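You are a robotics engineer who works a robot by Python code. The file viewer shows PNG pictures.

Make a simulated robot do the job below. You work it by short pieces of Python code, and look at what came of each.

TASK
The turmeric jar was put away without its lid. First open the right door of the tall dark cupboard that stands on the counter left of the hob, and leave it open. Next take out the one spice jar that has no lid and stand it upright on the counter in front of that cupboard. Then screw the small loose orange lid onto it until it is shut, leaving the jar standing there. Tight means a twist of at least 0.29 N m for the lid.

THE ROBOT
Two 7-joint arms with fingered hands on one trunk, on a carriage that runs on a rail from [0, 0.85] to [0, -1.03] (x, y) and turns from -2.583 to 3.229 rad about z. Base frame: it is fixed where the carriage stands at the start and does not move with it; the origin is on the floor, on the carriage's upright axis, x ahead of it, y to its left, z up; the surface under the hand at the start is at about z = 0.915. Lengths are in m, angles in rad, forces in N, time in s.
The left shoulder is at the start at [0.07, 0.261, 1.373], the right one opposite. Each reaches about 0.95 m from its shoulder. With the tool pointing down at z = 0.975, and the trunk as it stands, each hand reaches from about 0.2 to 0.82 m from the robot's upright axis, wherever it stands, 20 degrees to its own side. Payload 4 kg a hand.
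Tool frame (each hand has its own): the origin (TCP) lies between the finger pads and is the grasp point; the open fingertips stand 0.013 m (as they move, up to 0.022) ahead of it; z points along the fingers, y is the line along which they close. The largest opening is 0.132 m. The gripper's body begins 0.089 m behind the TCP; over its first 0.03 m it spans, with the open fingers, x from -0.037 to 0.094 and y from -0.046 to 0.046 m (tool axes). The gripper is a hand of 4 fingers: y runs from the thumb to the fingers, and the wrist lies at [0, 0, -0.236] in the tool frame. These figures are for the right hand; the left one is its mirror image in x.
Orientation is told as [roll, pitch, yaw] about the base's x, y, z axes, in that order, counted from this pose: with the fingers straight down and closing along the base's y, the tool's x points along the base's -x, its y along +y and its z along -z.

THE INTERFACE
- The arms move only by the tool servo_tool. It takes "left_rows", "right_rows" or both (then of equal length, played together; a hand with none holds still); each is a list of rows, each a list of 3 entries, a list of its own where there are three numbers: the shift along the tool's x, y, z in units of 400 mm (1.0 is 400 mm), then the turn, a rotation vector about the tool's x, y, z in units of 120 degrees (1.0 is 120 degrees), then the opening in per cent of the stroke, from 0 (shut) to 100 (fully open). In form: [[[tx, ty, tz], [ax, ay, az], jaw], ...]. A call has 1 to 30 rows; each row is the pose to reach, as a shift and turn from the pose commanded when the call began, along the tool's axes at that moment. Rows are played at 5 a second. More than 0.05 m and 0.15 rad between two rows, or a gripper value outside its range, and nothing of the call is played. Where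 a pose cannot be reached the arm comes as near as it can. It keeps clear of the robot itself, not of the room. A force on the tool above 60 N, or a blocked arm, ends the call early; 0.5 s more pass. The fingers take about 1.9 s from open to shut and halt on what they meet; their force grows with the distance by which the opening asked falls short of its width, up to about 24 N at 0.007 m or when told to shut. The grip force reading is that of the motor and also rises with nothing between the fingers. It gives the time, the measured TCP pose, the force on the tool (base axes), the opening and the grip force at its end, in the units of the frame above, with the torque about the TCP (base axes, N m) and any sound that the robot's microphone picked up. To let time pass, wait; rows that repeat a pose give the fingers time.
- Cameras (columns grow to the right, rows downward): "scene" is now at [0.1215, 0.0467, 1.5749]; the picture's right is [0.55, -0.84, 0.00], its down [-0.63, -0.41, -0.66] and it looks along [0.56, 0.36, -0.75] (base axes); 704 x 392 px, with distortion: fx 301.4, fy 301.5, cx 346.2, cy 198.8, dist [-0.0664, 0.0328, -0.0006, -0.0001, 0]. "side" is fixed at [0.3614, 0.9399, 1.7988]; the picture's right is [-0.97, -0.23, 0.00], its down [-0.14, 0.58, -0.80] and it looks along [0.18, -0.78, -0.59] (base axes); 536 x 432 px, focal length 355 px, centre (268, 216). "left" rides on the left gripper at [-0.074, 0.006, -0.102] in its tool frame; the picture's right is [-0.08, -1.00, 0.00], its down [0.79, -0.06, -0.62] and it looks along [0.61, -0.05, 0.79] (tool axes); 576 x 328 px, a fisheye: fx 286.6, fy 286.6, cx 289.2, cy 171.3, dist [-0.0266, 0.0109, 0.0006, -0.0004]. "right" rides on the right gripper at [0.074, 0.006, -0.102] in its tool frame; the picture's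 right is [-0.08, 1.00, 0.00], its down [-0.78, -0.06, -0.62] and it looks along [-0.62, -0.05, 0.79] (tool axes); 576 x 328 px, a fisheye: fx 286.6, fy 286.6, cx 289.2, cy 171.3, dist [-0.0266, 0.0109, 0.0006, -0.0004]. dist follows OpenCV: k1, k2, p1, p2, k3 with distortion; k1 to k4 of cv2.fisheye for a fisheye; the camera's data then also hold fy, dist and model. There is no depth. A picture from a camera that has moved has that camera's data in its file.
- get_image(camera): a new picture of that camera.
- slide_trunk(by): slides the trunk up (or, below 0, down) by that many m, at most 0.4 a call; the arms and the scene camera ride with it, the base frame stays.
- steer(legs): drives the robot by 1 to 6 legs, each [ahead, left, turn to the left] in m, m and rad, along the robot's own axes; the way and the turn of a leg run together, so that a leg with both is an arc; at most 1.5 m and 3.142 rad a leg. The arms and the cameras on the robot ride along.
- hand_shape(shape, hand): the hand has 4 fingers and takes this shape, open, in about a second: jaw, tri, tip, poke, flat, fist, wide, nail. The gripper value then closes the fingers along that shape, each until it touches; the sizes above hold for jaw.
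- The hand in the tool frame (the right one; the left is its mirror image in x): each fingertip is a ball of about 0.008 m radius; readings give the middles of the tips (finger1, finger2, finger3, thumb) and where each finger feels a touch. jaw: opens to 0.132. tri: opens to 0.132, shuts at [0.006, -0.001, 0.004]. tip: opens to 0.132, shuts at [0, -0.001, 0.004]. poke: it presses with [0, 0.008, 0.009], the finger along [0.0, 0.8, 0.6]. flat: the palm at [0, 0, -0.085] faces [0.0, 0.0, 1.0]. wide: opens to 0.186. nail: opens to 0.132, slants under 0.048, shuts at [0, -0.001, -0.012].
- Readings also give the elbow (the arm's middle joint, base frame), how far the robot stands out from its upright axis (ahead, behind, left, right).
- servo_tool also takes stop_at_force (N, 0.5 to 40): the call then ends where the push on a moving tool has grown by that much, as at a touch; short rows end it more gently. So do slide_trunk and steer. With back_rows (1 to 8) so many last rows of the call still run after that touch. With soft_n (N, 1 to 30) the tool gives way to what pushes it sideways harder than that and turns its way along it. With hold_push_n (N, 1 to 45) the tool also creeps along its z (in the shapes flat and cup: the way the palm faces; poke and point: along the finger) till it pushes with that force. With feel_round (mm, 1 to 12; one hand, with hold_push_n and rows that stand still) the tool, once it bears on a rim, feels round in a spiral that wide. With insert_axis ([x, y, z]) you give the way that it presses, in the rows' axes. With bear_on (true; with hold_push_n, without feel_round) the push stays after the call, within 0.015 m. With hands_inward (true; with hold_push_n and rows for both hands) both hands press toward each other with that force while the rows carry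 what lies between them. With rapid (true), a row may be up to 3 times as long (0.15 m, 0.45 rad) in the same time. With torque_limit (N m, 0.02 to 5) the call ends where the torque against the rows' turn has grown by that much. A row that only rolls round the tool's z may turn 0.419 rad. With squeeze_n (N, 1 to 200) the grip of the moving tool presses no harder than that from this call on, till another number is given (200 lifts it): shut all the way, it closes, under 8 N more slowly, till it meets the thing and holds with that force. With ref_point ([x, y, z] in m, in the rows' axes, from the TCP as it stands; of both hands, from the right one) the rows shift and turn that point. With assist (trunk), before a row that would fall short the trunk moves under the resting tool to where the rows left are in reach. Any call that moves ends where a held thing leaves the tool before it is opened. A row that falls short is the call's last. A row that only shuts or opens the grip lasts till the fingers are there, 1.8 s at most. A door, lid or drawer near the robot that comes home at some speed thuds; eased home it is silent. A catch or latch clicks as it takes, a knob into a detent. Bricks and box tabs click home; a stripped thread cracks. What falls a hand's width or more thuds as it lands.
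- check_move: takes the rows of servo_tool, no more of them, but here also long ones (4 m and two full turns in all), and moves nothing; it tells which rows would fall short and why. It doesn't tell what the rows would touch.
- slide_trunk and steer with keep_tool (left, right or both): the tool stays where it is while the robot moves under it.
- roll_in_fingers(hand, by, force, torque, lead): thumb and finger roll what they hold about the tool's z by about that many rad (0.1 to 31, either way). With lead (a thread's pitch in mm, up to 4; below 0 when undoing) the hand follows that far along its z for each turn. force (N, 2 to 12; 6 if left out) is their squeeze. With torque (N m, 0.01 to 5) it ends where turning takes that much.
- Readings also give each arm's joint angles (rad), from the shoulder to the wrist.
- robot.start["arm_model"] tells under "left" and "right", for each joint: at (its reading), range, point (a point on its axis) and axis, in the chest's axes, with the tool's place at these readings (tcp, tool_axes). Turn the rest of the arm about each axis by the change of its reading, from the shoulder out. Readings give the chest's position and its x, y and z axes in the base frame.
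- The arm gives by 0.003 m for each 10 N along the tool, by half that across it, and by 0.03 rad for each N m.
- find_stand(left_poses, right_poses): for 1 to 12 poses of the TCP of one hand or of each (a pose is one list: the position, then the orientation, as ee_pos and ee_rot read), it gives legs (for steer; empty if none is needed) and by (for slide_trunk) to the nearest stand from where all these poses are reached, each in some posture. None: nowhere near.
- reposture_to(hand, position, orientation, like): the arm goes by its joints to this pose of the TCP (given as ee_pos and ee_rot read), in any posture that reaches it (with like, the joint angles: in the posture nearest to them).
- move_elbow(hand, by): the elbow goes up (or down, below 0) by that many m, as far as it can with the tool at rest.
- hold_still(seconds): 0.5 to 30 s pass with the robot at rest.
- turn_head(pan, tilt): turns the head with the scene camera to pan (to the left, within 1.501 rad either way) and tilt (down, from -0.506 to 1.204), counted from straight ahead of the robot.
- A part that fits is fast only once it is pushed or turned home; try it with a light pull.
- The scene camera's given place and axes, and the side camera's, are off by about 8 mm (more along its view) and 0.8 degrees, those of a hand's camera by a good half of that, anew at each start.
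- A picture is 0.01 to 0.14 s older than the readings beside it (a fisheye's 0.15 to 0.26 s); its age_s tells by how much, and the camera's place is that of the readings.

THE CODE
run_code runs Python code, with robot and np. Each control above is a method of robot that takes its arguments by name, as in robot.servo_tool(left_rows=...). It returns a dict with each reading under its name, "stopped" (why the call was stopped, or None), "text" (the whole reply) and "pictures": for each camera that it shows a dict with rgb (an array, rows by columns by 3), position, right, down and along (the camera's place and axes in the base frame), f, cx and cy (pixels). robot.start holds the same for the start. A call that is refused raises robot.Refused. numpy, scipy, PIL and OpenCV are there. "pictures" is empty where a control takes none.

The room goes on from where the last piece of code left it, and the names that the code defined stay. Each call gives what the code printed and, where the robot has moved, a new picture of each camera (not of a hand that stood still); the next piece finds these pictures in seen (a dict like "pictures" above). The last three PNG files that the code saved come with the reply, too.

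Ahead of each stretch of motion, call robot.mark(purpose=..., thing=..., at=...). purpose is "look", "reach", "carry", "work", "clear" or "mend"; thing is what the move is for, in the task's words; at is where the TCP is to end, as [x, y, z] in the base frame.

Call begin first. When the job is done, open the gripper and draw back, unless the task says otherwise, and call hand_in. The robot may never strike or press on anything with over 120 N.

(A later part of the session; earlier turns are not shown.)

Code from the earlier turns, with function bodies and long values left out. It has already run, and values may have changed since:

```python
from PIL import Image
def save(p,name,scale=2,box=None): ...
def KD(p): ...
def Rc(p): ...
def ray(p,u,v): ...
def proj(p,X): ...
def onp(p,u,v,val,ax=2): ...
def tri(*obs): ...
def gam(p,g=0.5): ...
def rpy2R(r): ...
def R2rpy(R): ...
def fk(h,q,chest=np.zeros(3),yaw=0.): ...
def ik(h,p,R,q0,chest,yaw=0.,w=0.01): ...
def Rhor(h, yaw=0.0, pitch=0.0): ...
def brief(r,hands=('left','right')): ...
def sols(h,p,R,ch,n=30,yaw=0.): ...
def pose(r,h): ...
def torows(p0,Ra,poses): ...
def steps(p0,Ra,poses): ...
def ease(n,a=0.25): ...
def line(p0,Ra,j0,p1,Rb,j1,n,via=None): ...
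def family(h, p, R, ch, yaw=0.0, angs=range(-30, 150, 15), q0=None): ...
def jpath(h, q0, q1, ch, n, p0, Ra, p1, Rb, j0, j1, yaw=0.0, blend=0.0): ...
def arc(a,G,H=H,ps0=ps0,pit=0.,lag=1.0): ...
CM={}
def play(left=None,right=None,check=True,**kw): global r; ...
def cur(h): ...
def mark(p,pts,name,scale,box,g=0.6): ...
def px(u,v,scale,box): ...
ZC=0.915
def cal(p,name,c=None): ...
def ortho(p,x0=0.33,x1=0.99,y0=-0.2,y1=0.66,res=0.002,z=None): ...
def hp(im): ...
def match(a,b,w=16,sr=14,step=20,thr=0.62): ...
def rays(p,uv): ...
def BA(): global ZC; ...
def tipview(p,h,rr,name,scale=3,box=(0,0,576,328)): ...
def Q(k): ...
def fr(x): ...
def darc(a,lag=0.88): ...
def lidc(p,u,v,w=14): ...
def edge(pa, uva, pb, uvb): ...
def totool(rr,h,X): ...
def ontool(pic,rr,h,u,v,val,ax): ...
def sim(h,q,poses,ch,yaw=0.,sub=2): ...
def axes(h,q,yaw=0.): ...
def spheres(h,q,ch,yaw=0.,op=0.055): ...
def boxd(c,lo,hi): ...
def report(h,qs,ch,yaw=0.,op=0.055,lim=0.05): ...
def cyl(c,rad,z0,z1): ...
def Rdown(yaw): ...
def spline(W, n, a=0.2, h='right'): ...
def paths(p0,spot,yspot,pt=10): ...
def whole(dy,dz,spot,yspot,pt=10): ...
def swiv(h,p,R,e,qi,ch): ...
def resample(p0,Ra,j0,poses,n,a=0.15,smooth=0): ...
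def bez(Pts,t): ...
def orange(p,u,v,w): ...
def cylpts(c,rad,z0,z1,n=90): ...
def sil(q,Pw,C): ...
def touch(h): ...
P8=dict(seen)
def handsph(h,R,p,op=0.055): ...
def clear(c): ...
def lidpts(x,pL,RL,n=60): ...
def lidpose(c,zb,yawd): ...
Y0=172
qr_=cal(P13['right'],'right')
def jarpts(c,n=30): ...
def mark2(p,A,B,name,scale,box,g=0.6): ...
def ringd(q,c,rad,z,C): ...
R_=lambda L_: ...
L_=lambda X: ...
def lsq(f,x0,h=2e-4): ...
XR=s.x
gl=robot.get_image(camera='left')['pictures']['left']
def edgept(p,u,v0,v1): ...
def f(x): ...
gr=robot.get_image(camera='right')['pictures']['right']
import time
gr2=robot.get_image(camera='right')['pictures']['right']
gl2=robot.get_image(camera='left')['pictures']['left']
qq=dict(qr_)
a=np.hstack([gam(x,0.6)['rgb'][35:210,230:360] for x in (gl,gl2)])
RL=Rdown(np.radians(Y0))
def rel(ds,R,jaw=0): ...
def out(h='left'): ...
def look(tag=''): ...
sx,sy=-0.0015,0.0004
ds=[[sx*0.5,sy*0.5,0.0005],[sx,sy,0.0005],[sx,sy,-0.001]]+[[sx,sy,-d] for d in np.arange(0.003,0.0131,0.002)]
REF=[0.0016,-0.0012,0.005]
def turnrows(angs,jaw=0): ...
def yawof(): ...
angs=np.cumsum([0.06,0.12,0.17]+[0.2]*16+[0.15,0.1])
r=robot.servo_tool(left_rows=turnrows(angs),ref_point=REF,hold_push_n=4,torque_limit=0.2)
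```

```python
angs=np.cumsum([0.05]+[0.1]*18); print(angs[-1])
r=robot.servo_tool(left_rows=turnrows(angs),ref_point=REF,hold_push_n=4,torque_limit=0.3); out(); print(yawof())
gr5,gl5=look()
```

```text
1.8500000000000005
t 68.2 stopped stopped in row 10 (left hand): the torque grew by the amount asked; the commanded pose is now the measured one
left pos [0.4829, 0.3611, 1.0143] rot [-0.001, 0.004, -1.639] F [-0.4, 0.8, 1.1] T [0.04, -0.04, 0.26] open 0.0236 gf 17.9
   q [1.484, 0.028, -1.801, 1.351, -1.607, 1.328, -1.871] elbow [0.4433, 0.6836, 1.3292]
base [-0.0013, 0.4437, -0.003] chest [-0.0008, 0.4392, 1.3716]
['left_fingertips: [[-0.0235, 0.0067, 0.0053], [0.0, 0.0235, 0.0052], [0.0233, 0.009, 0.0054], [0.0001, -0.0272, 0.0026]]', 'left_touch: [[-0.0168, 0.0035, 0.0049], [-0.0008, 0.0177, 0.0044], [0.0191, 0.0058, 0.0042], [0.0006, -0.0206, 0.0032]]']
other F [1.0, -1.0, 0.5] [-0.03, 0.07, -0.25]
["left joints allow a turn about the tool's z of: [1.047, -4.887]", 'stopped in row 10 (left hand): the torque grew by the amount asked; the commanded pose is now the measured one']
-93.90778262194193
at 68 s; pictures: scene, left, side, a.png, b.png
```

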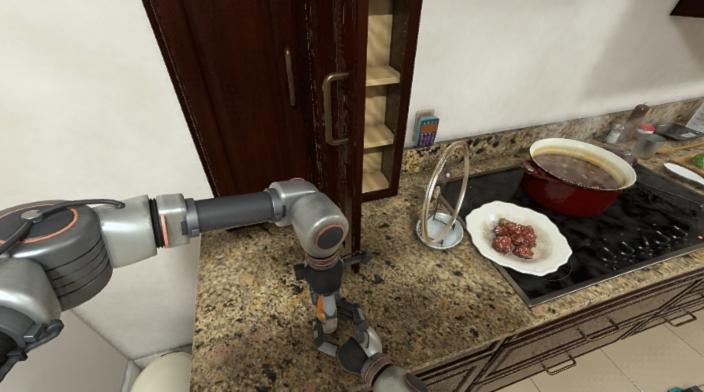

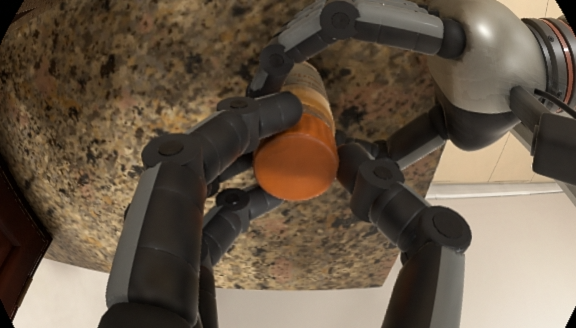

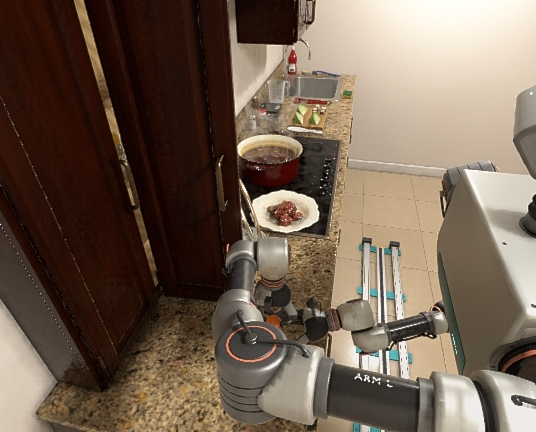

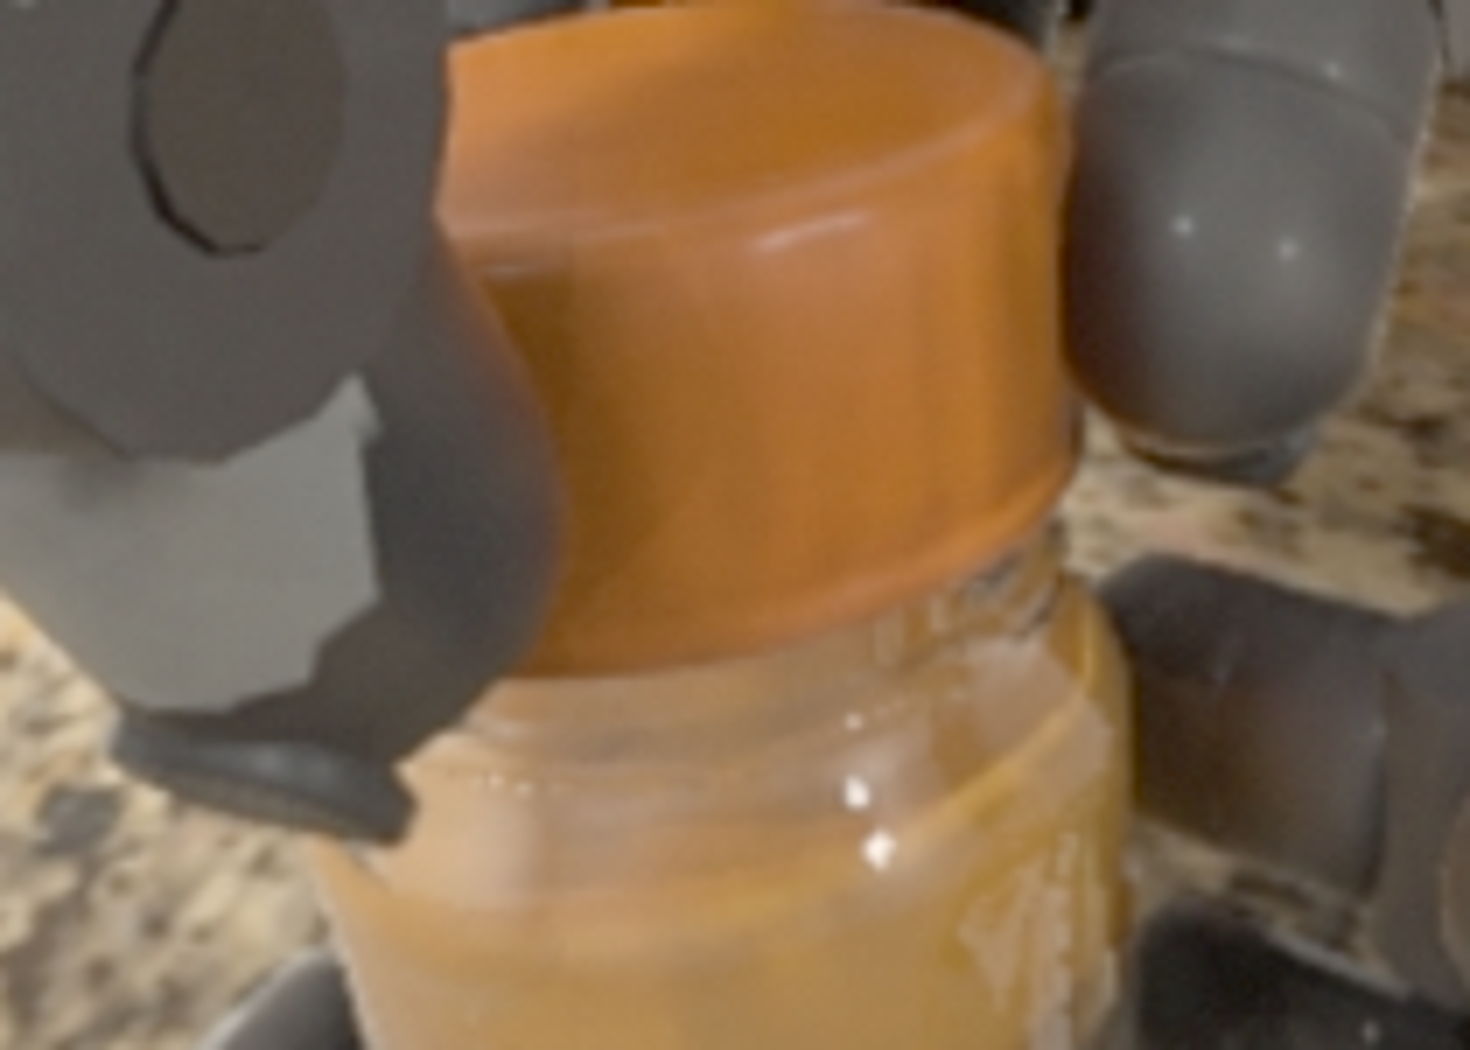

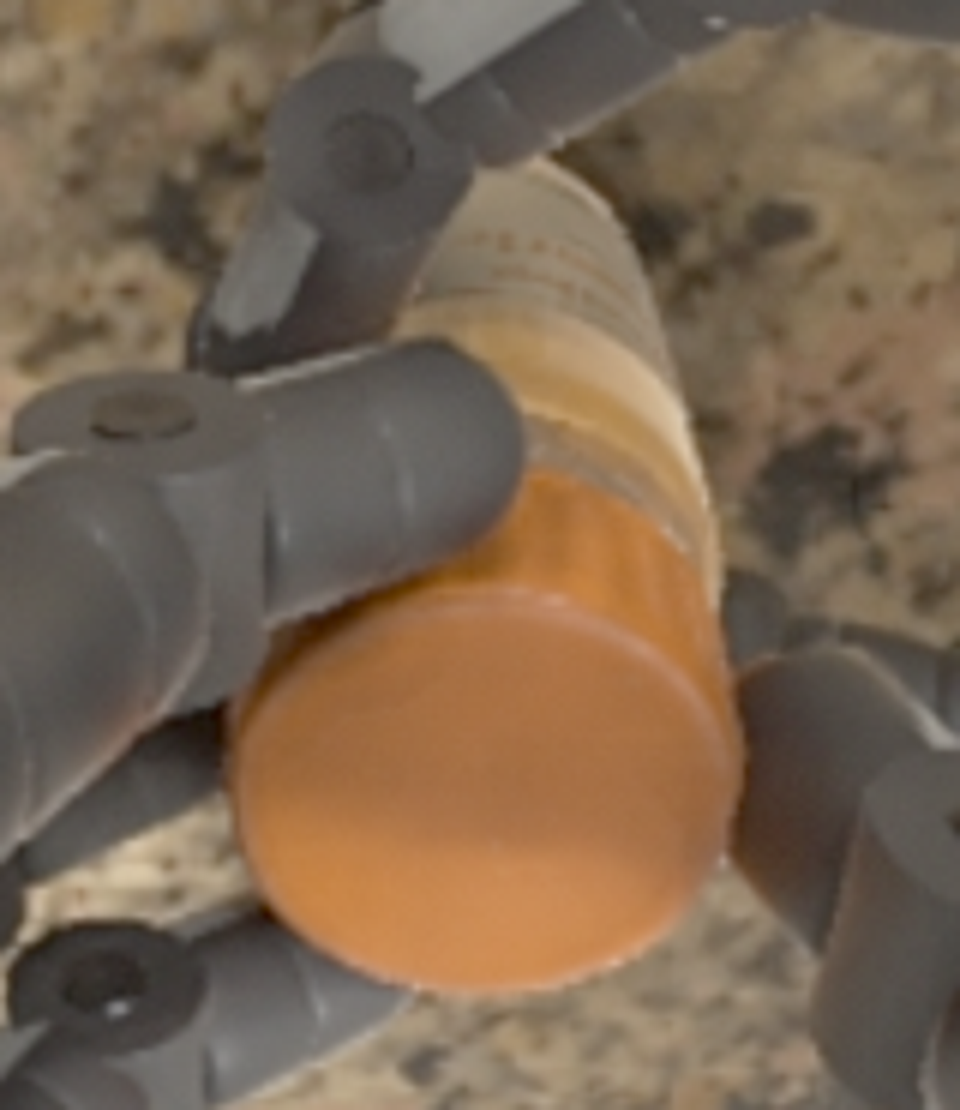

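```python
touch('right')
angs=np.cumsum([0.02]*12)
r=robot.servo_tool(left_rows=turnrows(angs),ref_point=REF,hold_push_n=3,torque_limit=0.15); out(); touch('right'); print(yawof())
r=robot.hold_still(seconds=0.5); out(); 
gr6,gl6=look()
```

```text
['right_fingertips: [[0.0236, 0.0236, 0.0057], [0.0007, 0.0243, 0.0047], [-0.0238, 0.0232, 0.0038], [-0.0002, -0.0293, 0.003]]', 'right_touch: [[0.0231, 0.0179, 0.0024], [0.0001, 0.0184, 0.004], [-0.0236, 0.0188, 0.006], [-0.0005, -0.0228, 0.0017]]']
t 69.9 stopped stopped in row 4 (left hand): the torque grew by the amount asked; the commanded pose is now the measured one
left pos [0.4828, 0.3614, 1.0142] rot [0.006, 0.006, -1.693] F [-0.4, -0.6, 0.4] T [0.03, -0.04, 0.3] open 0.0236 gf 18.3
   q [1.485, 0.026, -1.803, 1.354, -1.613, 1.326, -1.92] elbow [0.4389, 0.6774, 1.334]
base [-0.0013, 0.4437, -0.003] chest [-0.0008, 0.4392, 1.3716]
['left_fingertips: [[-0.0235, 0.0067, 0.0053], [0.0, 0.0235, 0.0052], [0.0233, 0.009, 0.0054], [0.0001, -0.0272, 0.0026]]', 'left_touch: [[-0.0174, 0.004, 0.0048], [-0.0012, 0.018, 0.0057], [0.0188, 0.0058, 0.0051], [0.0009, -0.0206, 0.0035]]']
other F [0.6, -0.5, 1.4] [-0.04, 0.08, -0.31]
["left joints allow a turn about the tool's z of: [1.047, -4.887]", 'stopped in row 4 (left hand): the torque grew by the amount asked; the commanded pose is now the measured one']
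['right_fingertips: [[0.023, 0.0229, 0.004], [0.0007, 0.0243, 0.0047], [-0.0238, 0.0232, 0.0038], [-0.0006, -0.0302, 0.0036]]', 'right_touch: [[0.0233, 0.0166, 0.003], [0.0, 0.0182, 0.003], [-0.0233, 0.0189, 0.0051], [0.0001, -0.0232, 0.0021]]']
-97.00175471564837
t 70.4 stopped None
left pos [0.4828, 0.3614, 1.0142] rot [0.006, 0.009, -1.7] F [0.4, -0.1, 0.9] T [0.04, -0.01, 0.36] open 0.0236 gf 17.6
   q [1.487, 0.026, -1.803, 1.354, -1.613, 1.328, -1.927] elbow [0.4389, 0.6774, 1.334]
base [-0.0013, 0.4437, -0.003] chest [-0.0007, 0.4392, 1.3717]
['left_fingertips: [[-0.0235, 0.0067, 0.0053], [0.0, 0.0235, 0.0052], [0.0233, 0.009, 0.0054], [0.0001, -0.0272, 0.0026]]', 'left_touch: [[-0.018, 0.0038, 0.0056], [-0.0005, 0.0187, 0.0051], [0.0197, 0.0059, 0.0046], [0.0005, -0.02, 0.0032]]']
other F [-0.3, 0.0, 1.3] [-0.09, 0.04, -0.35]
[]
at 70 s; pictures: scene, left, side, a.png, b.png
```

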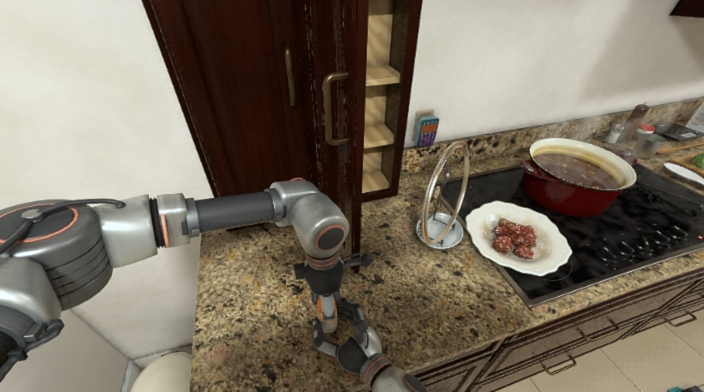

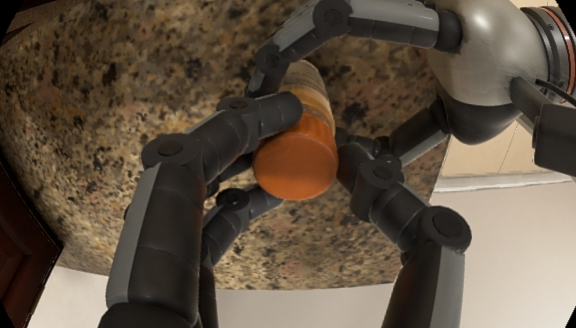

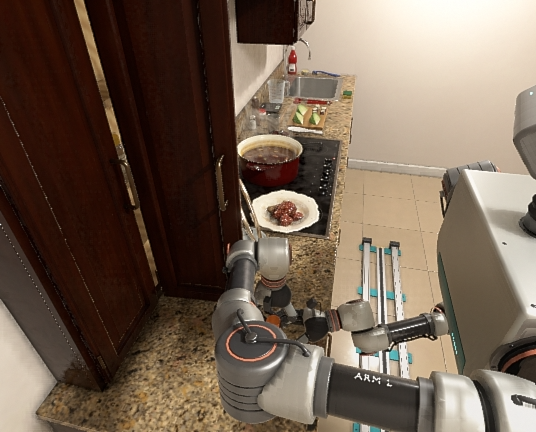

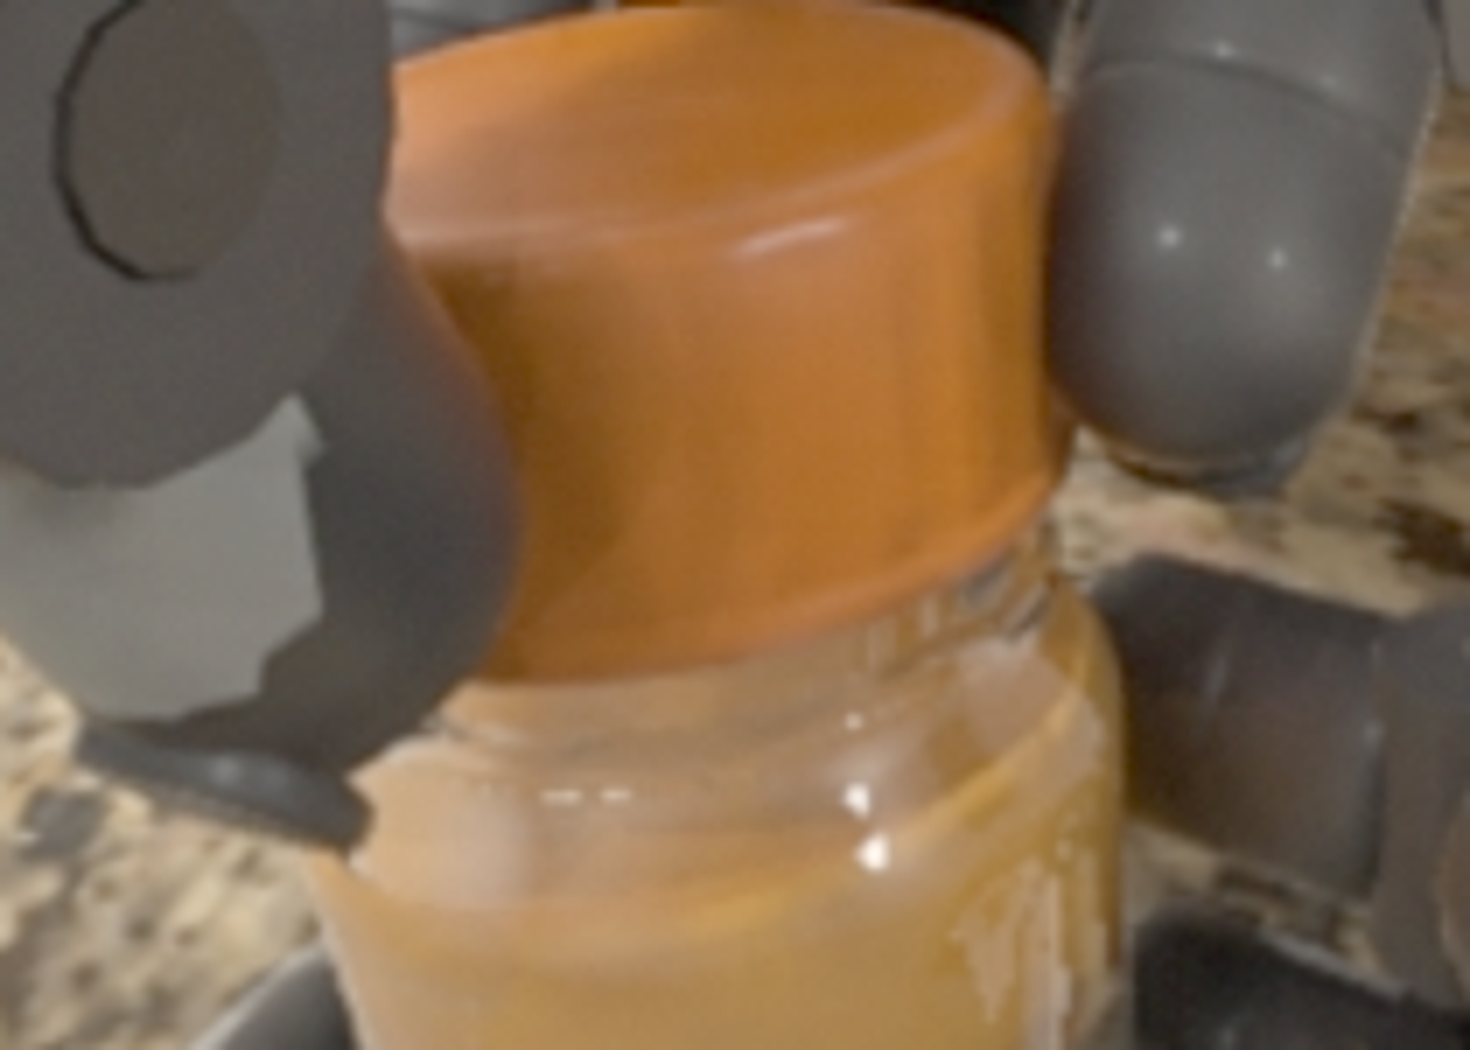

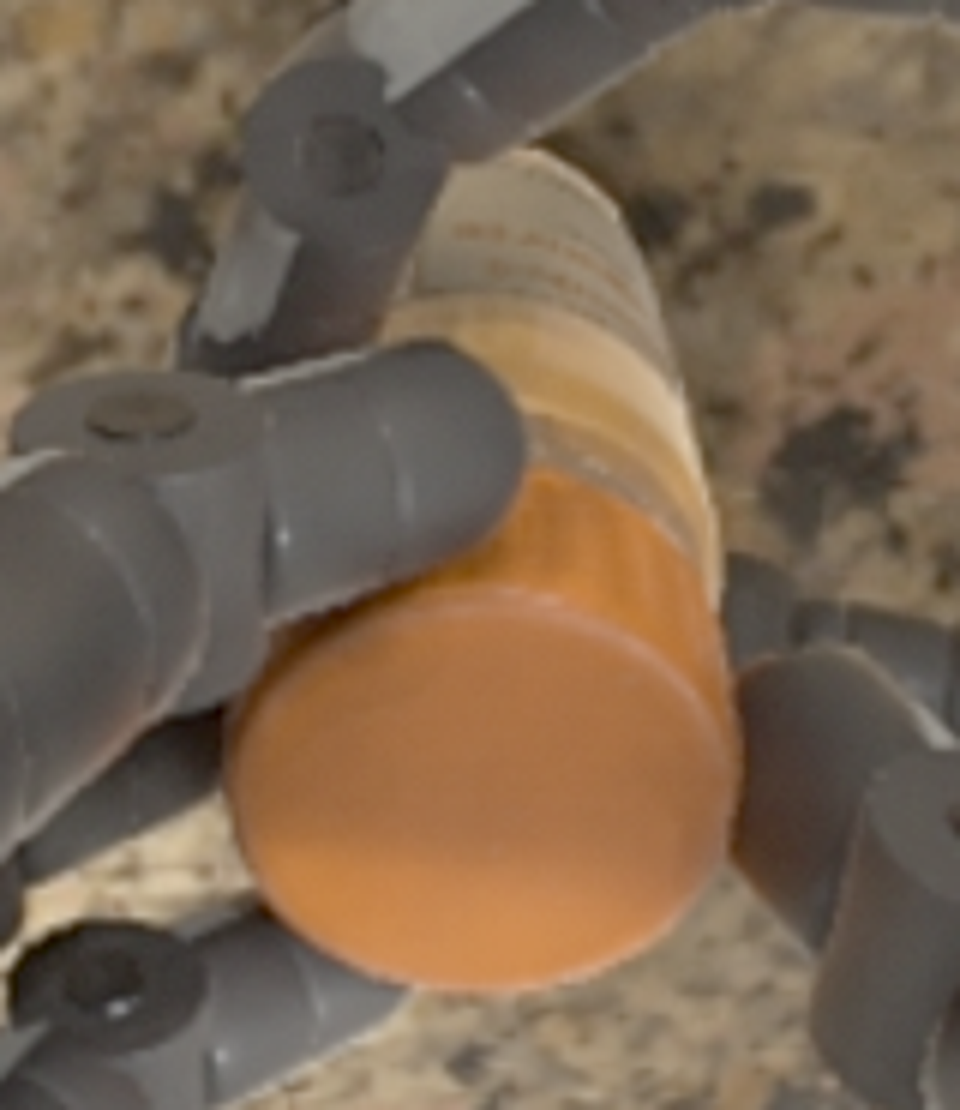

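```python
r=robot.servo_tool(left_rows=turnrows([0.015,0.03,0.04,0.04,0.04]),ref_point=REF,torque_limit=0.16); out(); print(yawof())
gr7,gl7=look()
q7=cal(gr7,'right'); bb=(160,0,370,150)
e=np.array([px(u,v,7,bb) for u,v in [(500,684),(620,678),(750,652),(880,610),(980,560),(1050,495)]])
s=lsq(lambda x:ringd(qr_,XR[:2]+[0,x[1]],0.0188,x[0],e),[1.0,0.]); print('lid lower edge z',s.x,np.round(s.fun,1),'below rim',ZC+XR[2]+XR[7]-s.x[0])
```

```text
t 71.9 stopped None
left pos [0.4829, 0.3612, 1.0142] rot [0.007, -0.001, -1.742] F [-0.6, 0.6, 0.0] T [0.07, -0.03, 0.38] open 0.0236 gf 18.0
   q [1.485, 0.03, -1.801, 1.358, -1.613, 1.323, -1.965] elbow [0.4414, 0.6824, 1.3335]
base [-0.0013, 0.4437, -0.003] chest [-0.0007, 0.4392, 1.3717]
['left_fingertips: [[-0.0235, 0.0067, 0.0053], [-0.0005, 0.0239, 0.0056], [0.0233, 0.009, 0.0054], [0.0001, -0.0272, 0.0026]]', 'left_touch: [[-0.0179, 0.0045, 0.0048], [-0.0008, 0.018, 0.0048], [0.0186, 0.0056, 0.0047], [0.0006, -0.0206, 0.0023]]']
other F [1.0, 0.5, -0.1] [-0.07, 0.1, -0.42]
["left joints allow a turn about the tool's z of: [0.873, -4.887]"]
-99.80924791178941
lid lower edge z [0.9986 0.0012] [ 0.8  0.2 -0.5 -0.7 -0.2  0.6] below rim 0.015287315315600014
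at 72 s; pictures: scene, side, a.png, b.png
```

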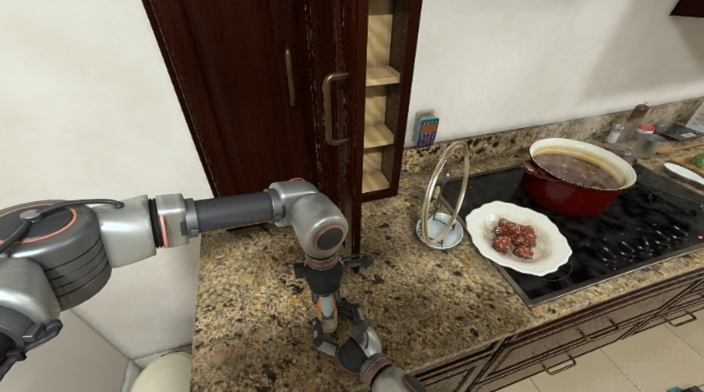

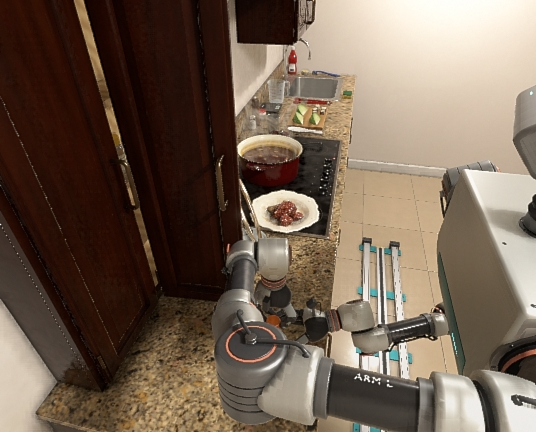

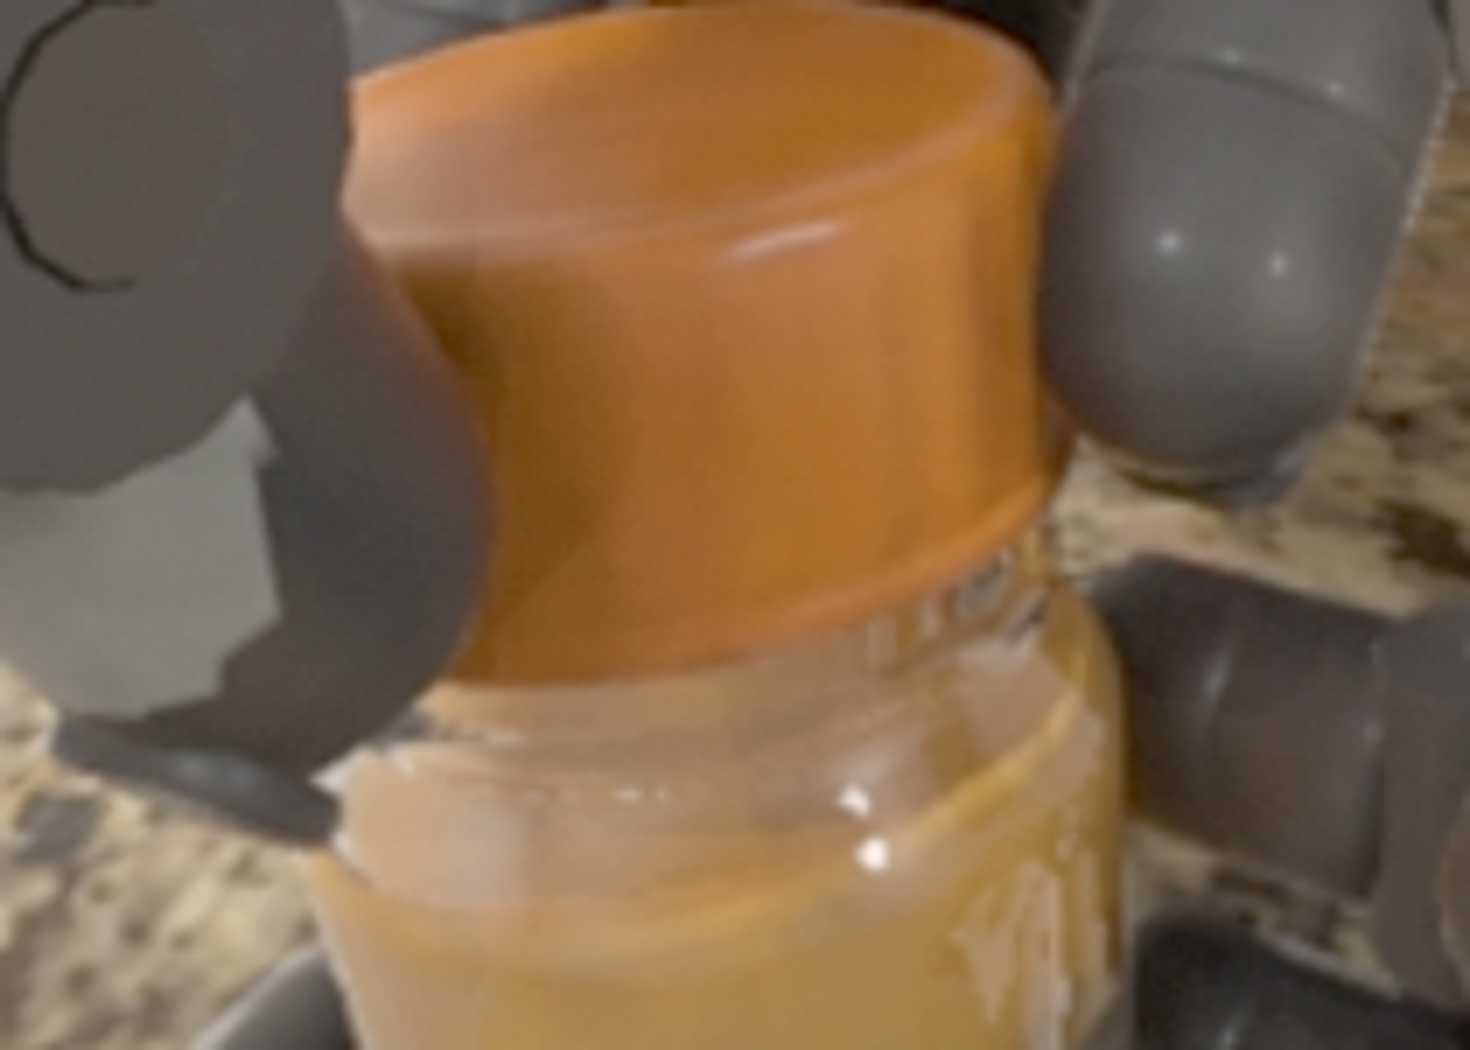

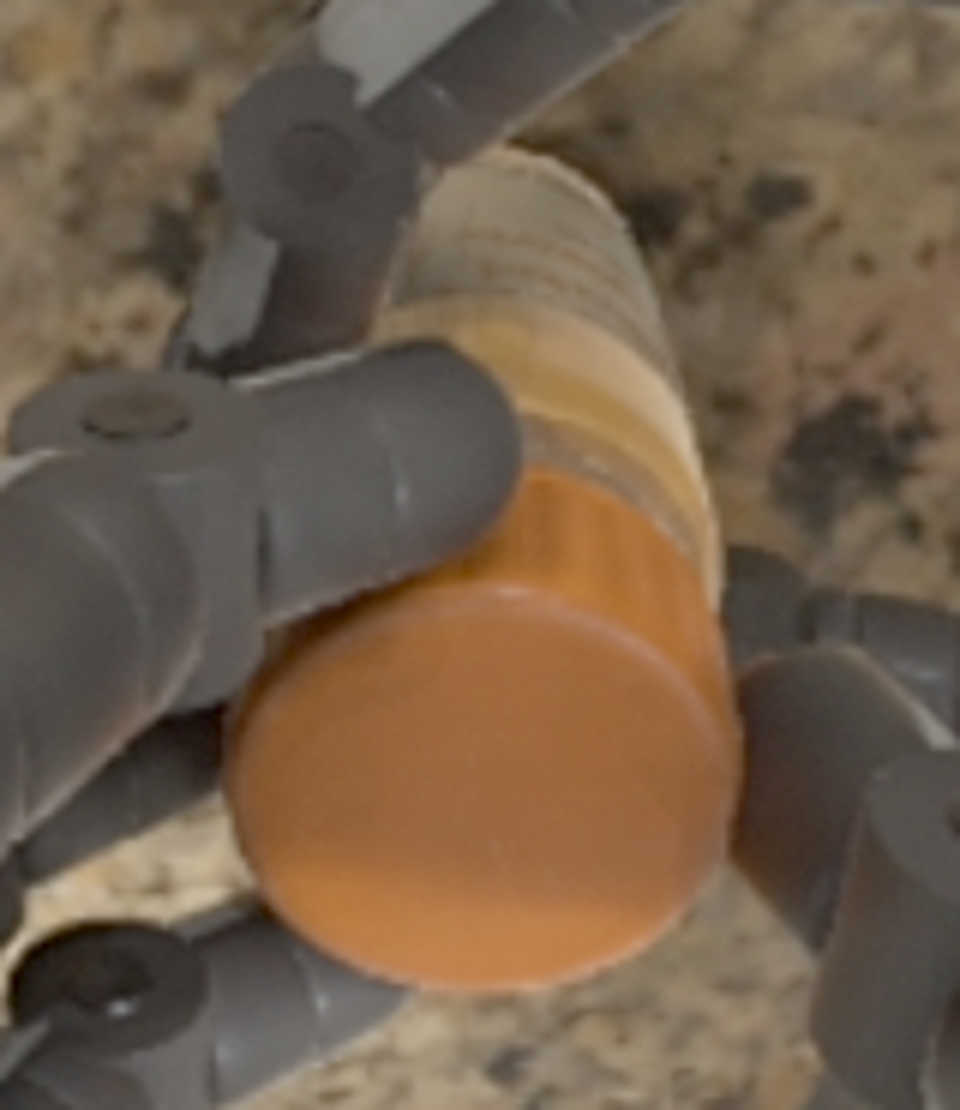

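```python
CM.clear(); ch=np.array(r['chest position'])
pl,Rl=pose(r,'left'); pr,Rr=pose(r,'right')
lend=pl+[-0.02,0.10,0.14]; rend=pr-0.085*Rr[:,2]+[0,-0.06,0.07]
nL=12
Lup=[(bez([pl,pl+[0,0,0.09],pl+[-0.005,0.03,0.13],lend],t),Rl,38 if t<0.35 else 38+(t-0.35)/0.65*42) for t in ease(nL,0.3).clip(0,1)]
Rback=[(bez([pr,pr-0.07*Rr[:,2],pr-0.085*Rr[:,2]+[0,-0.01,0.03],rend],t),Rr,52 if t<0.4 else 52+(t-0.4)/0.6*28) for t in ease(10,0.3).clip(0,1)]
oL=sim('left',np.array(r['left_joint angles']),Lup,ch); report('left',[x[0] for x in oL],ch,op=0.08,lim=0.05)
oR=sim('right',np.array(r['right_joint angles']),Rback,ch); report('right',[x[0] for x in oR],ch,op=0.08,lim=0.05); print(oR[-1],np.abs(np.diff([x[0] for x in oR],axis=0)).max(0))
print(robot.check_move(left_rows=torows(pl,Rl,Lup+[Lup[-1]]*10),right_rows=torows(pr,Rr,[(pr,Rr,0)]*nL+Rback))['text'].split('\n')[0])
robot.mark(purpose='clear',thing='small loose orange lid',at=list(lend))
play(left=[(pl,Rl,38)]+Lup); touch('left'); print(r['right_force'],r['right_wrist_torque'])
```

```text
{'handle/arm': (0.042, 'wrist1', 2)}
   {'counter/hand': (0.012, 'tip', 0), 'counter/arm': (0.047, 'wrist', 0)}
(array([-0.6572,  0.3363, -0.4128,  2.299 , -0.7674, -0.2604,  2.3478]), np.float64(1.940101855841571e-06), np.float64(7.964546134170856e-06)) [0.0525 0.0597 0.009  0.0543 0.0284 0.0355 0.0146]
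every row is in reach
t 76.4 stopped None
left pos [0.4624, 0.4607, 1.1546] rot [0.009, -0.001, -1.742] F [-0.5, -0.5, -0.3] T [0.01, 0.02, -0.02] open 0.1039 gf 0.0
   q [1.691, 0.328, -1.667, 1.717, -1.473, 1.494, -1.932] elbow [0.4284, 0.7913, 1.4107]
base [-0.0013, 0.4437, -0.003] chest [-0.001, 0.4393, 1.3717]
["left joints allow a turn about the tool's z of: [1.047, -5.411]"]
['left_fingertips: [[-0.0226, 0.0611, 0.0065], [0.0007, 0.06, 0.0064], [0.023, 0.0599, 0.0047], [-0.0002, -0.0616, 0.004]]']
[-0.3, -0.1, 1.4] [-0.02, 0.07, -0.01]
at 76 s; pictures: scene, left, side
```

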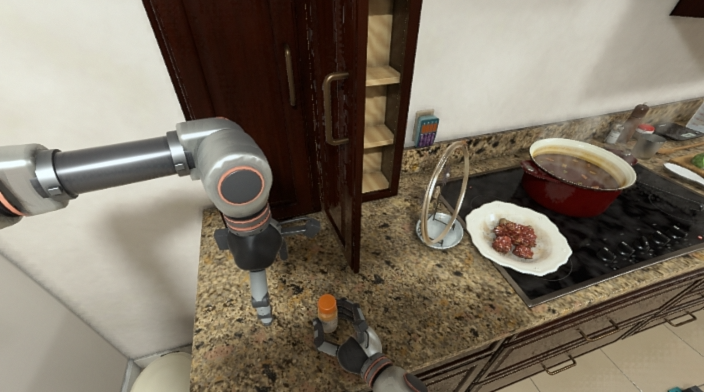

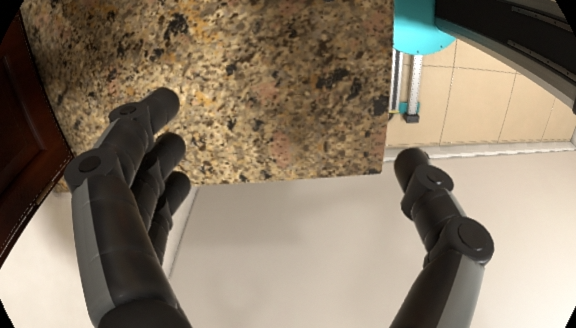

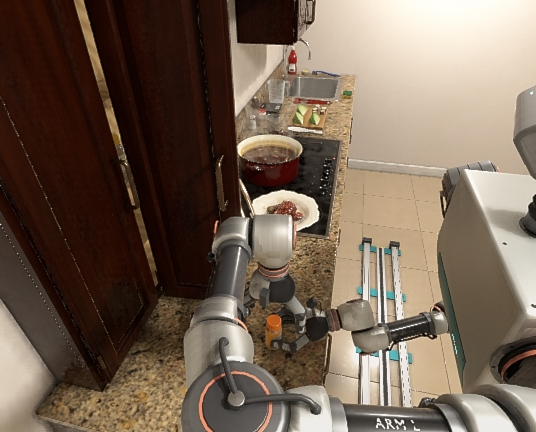

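```python
pr,Rr=pose(r,'right'); CM['right']=None
rend=pr-0.10*Rr[:,2]+[0,-0.09,0.08]
Rback=[(bez([pr,pr-0.08*Rr[:,2],pr-0.10*Rr[:,2]+[0,-0.01,0.03],rend],t),Rr,54 if t<0.35 else 54+(t-0.35)/0.65*26) for t in ease(11,0.3).clip(0,1)]
print(min(np.linalg.norm(c[:2]-XR[:2])-rad-0.0225 for p,R,j in Rback for c,rad,n in handsph('right',R,p,0.132*j/100)))
robot.mark(purpose='clear',thing='spice jar',at=list(rend))
play(right=[(pr,Rr,54)]+Rback); touch('right')
```

```text
0.009749300373682573
t 80.3 stopped None
right pos [0.3879, 0.2356, 1.0558] rot [-0.001, 1.386, -2.78] F [0.7, -0.8, -0.8] T [0.0, 0.01, -0.01] open 0.1041 gf 0.0
   q [-0.745, 0.421, -0.311, 2.36, -0.724, -0.204, 2.391] elbow [-0.1409, 0.0346, 1.0974]
base [-0.0013, 0.4437, -0.003] chest [0.0002, 0.4385, 1.3721]
["right joints allow a turn about the tool's z of: [1.396, -6.283]"]
['right_fingertips: [[0.0239, 0.0609, 0.0047], [-0.0007, 0.0607, 0.0047], [-0.0229, 0.0592, 0.0058], [0.0, -0.062, 0.0042]]']
at 80 s; pictures: scene, right, side
```

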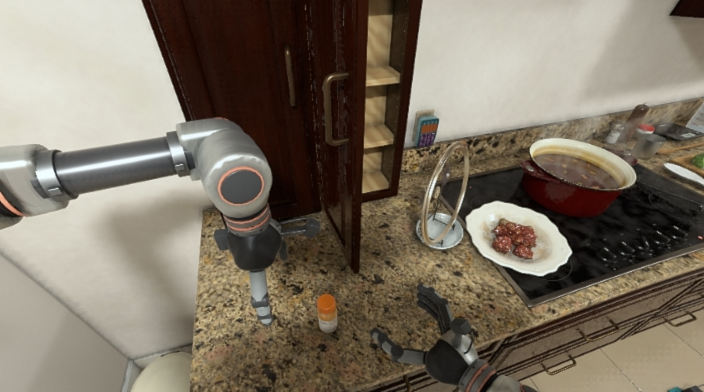

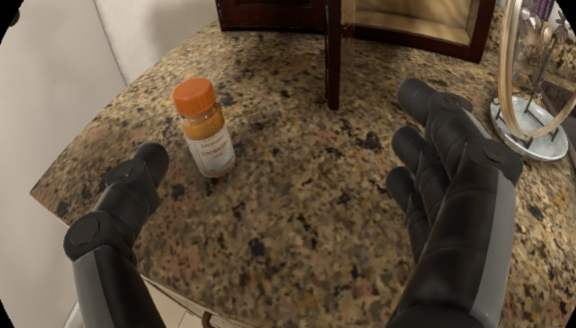

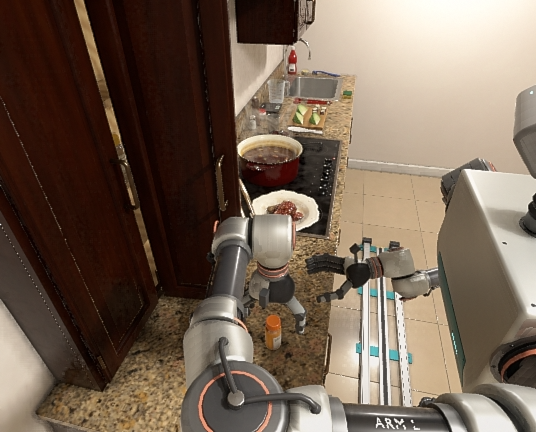

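```python
PF=dict(seen)
mark(PF['right'],[],'a.png',8,(150,60,270,195),0.7)
a=np.hstack([gam(x['scene'],0.7)['rgb'][40:300,300:600] for x in (P8,PF)]); Image.fromarray(a).resize((a.shape[1]*3,a.shape[0]*3),Image.BICUBIC).save('b.png')
```

```text
at 80 s; pictures: a.png, b.png
```

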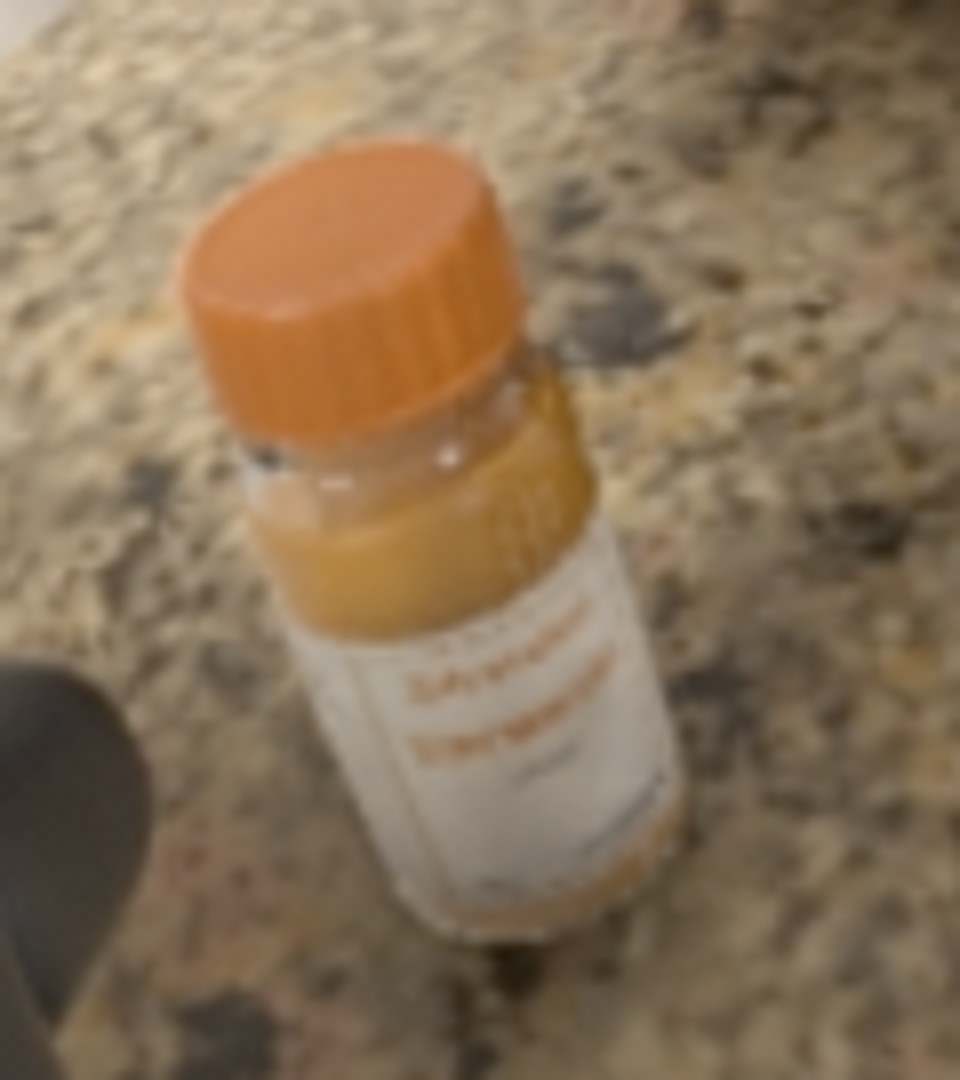

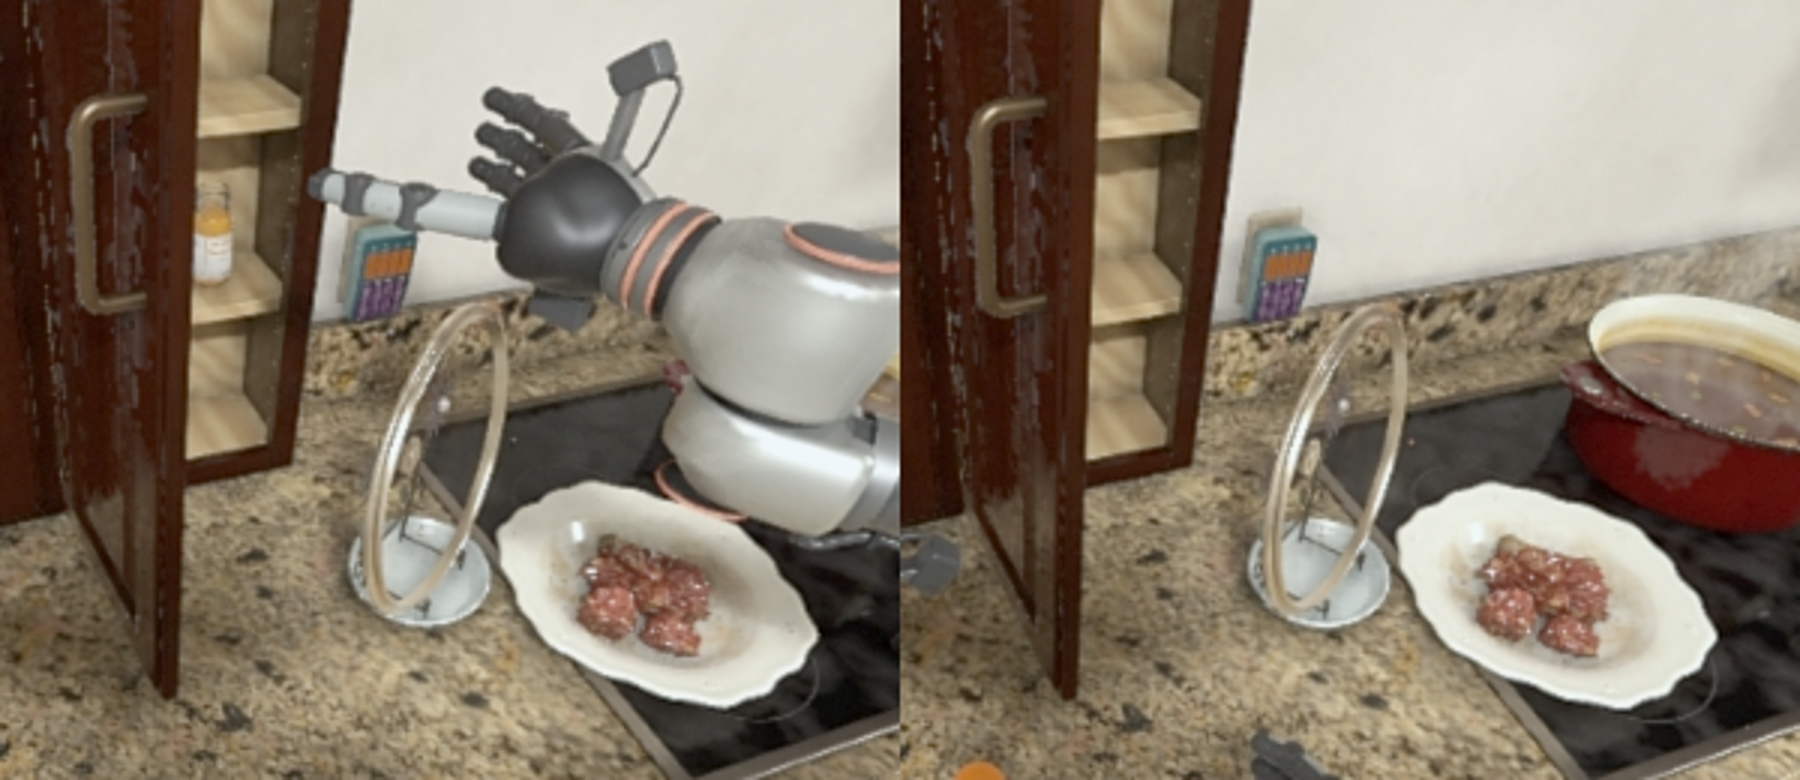

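Request:
hand_in()

```text
Handed in.
```

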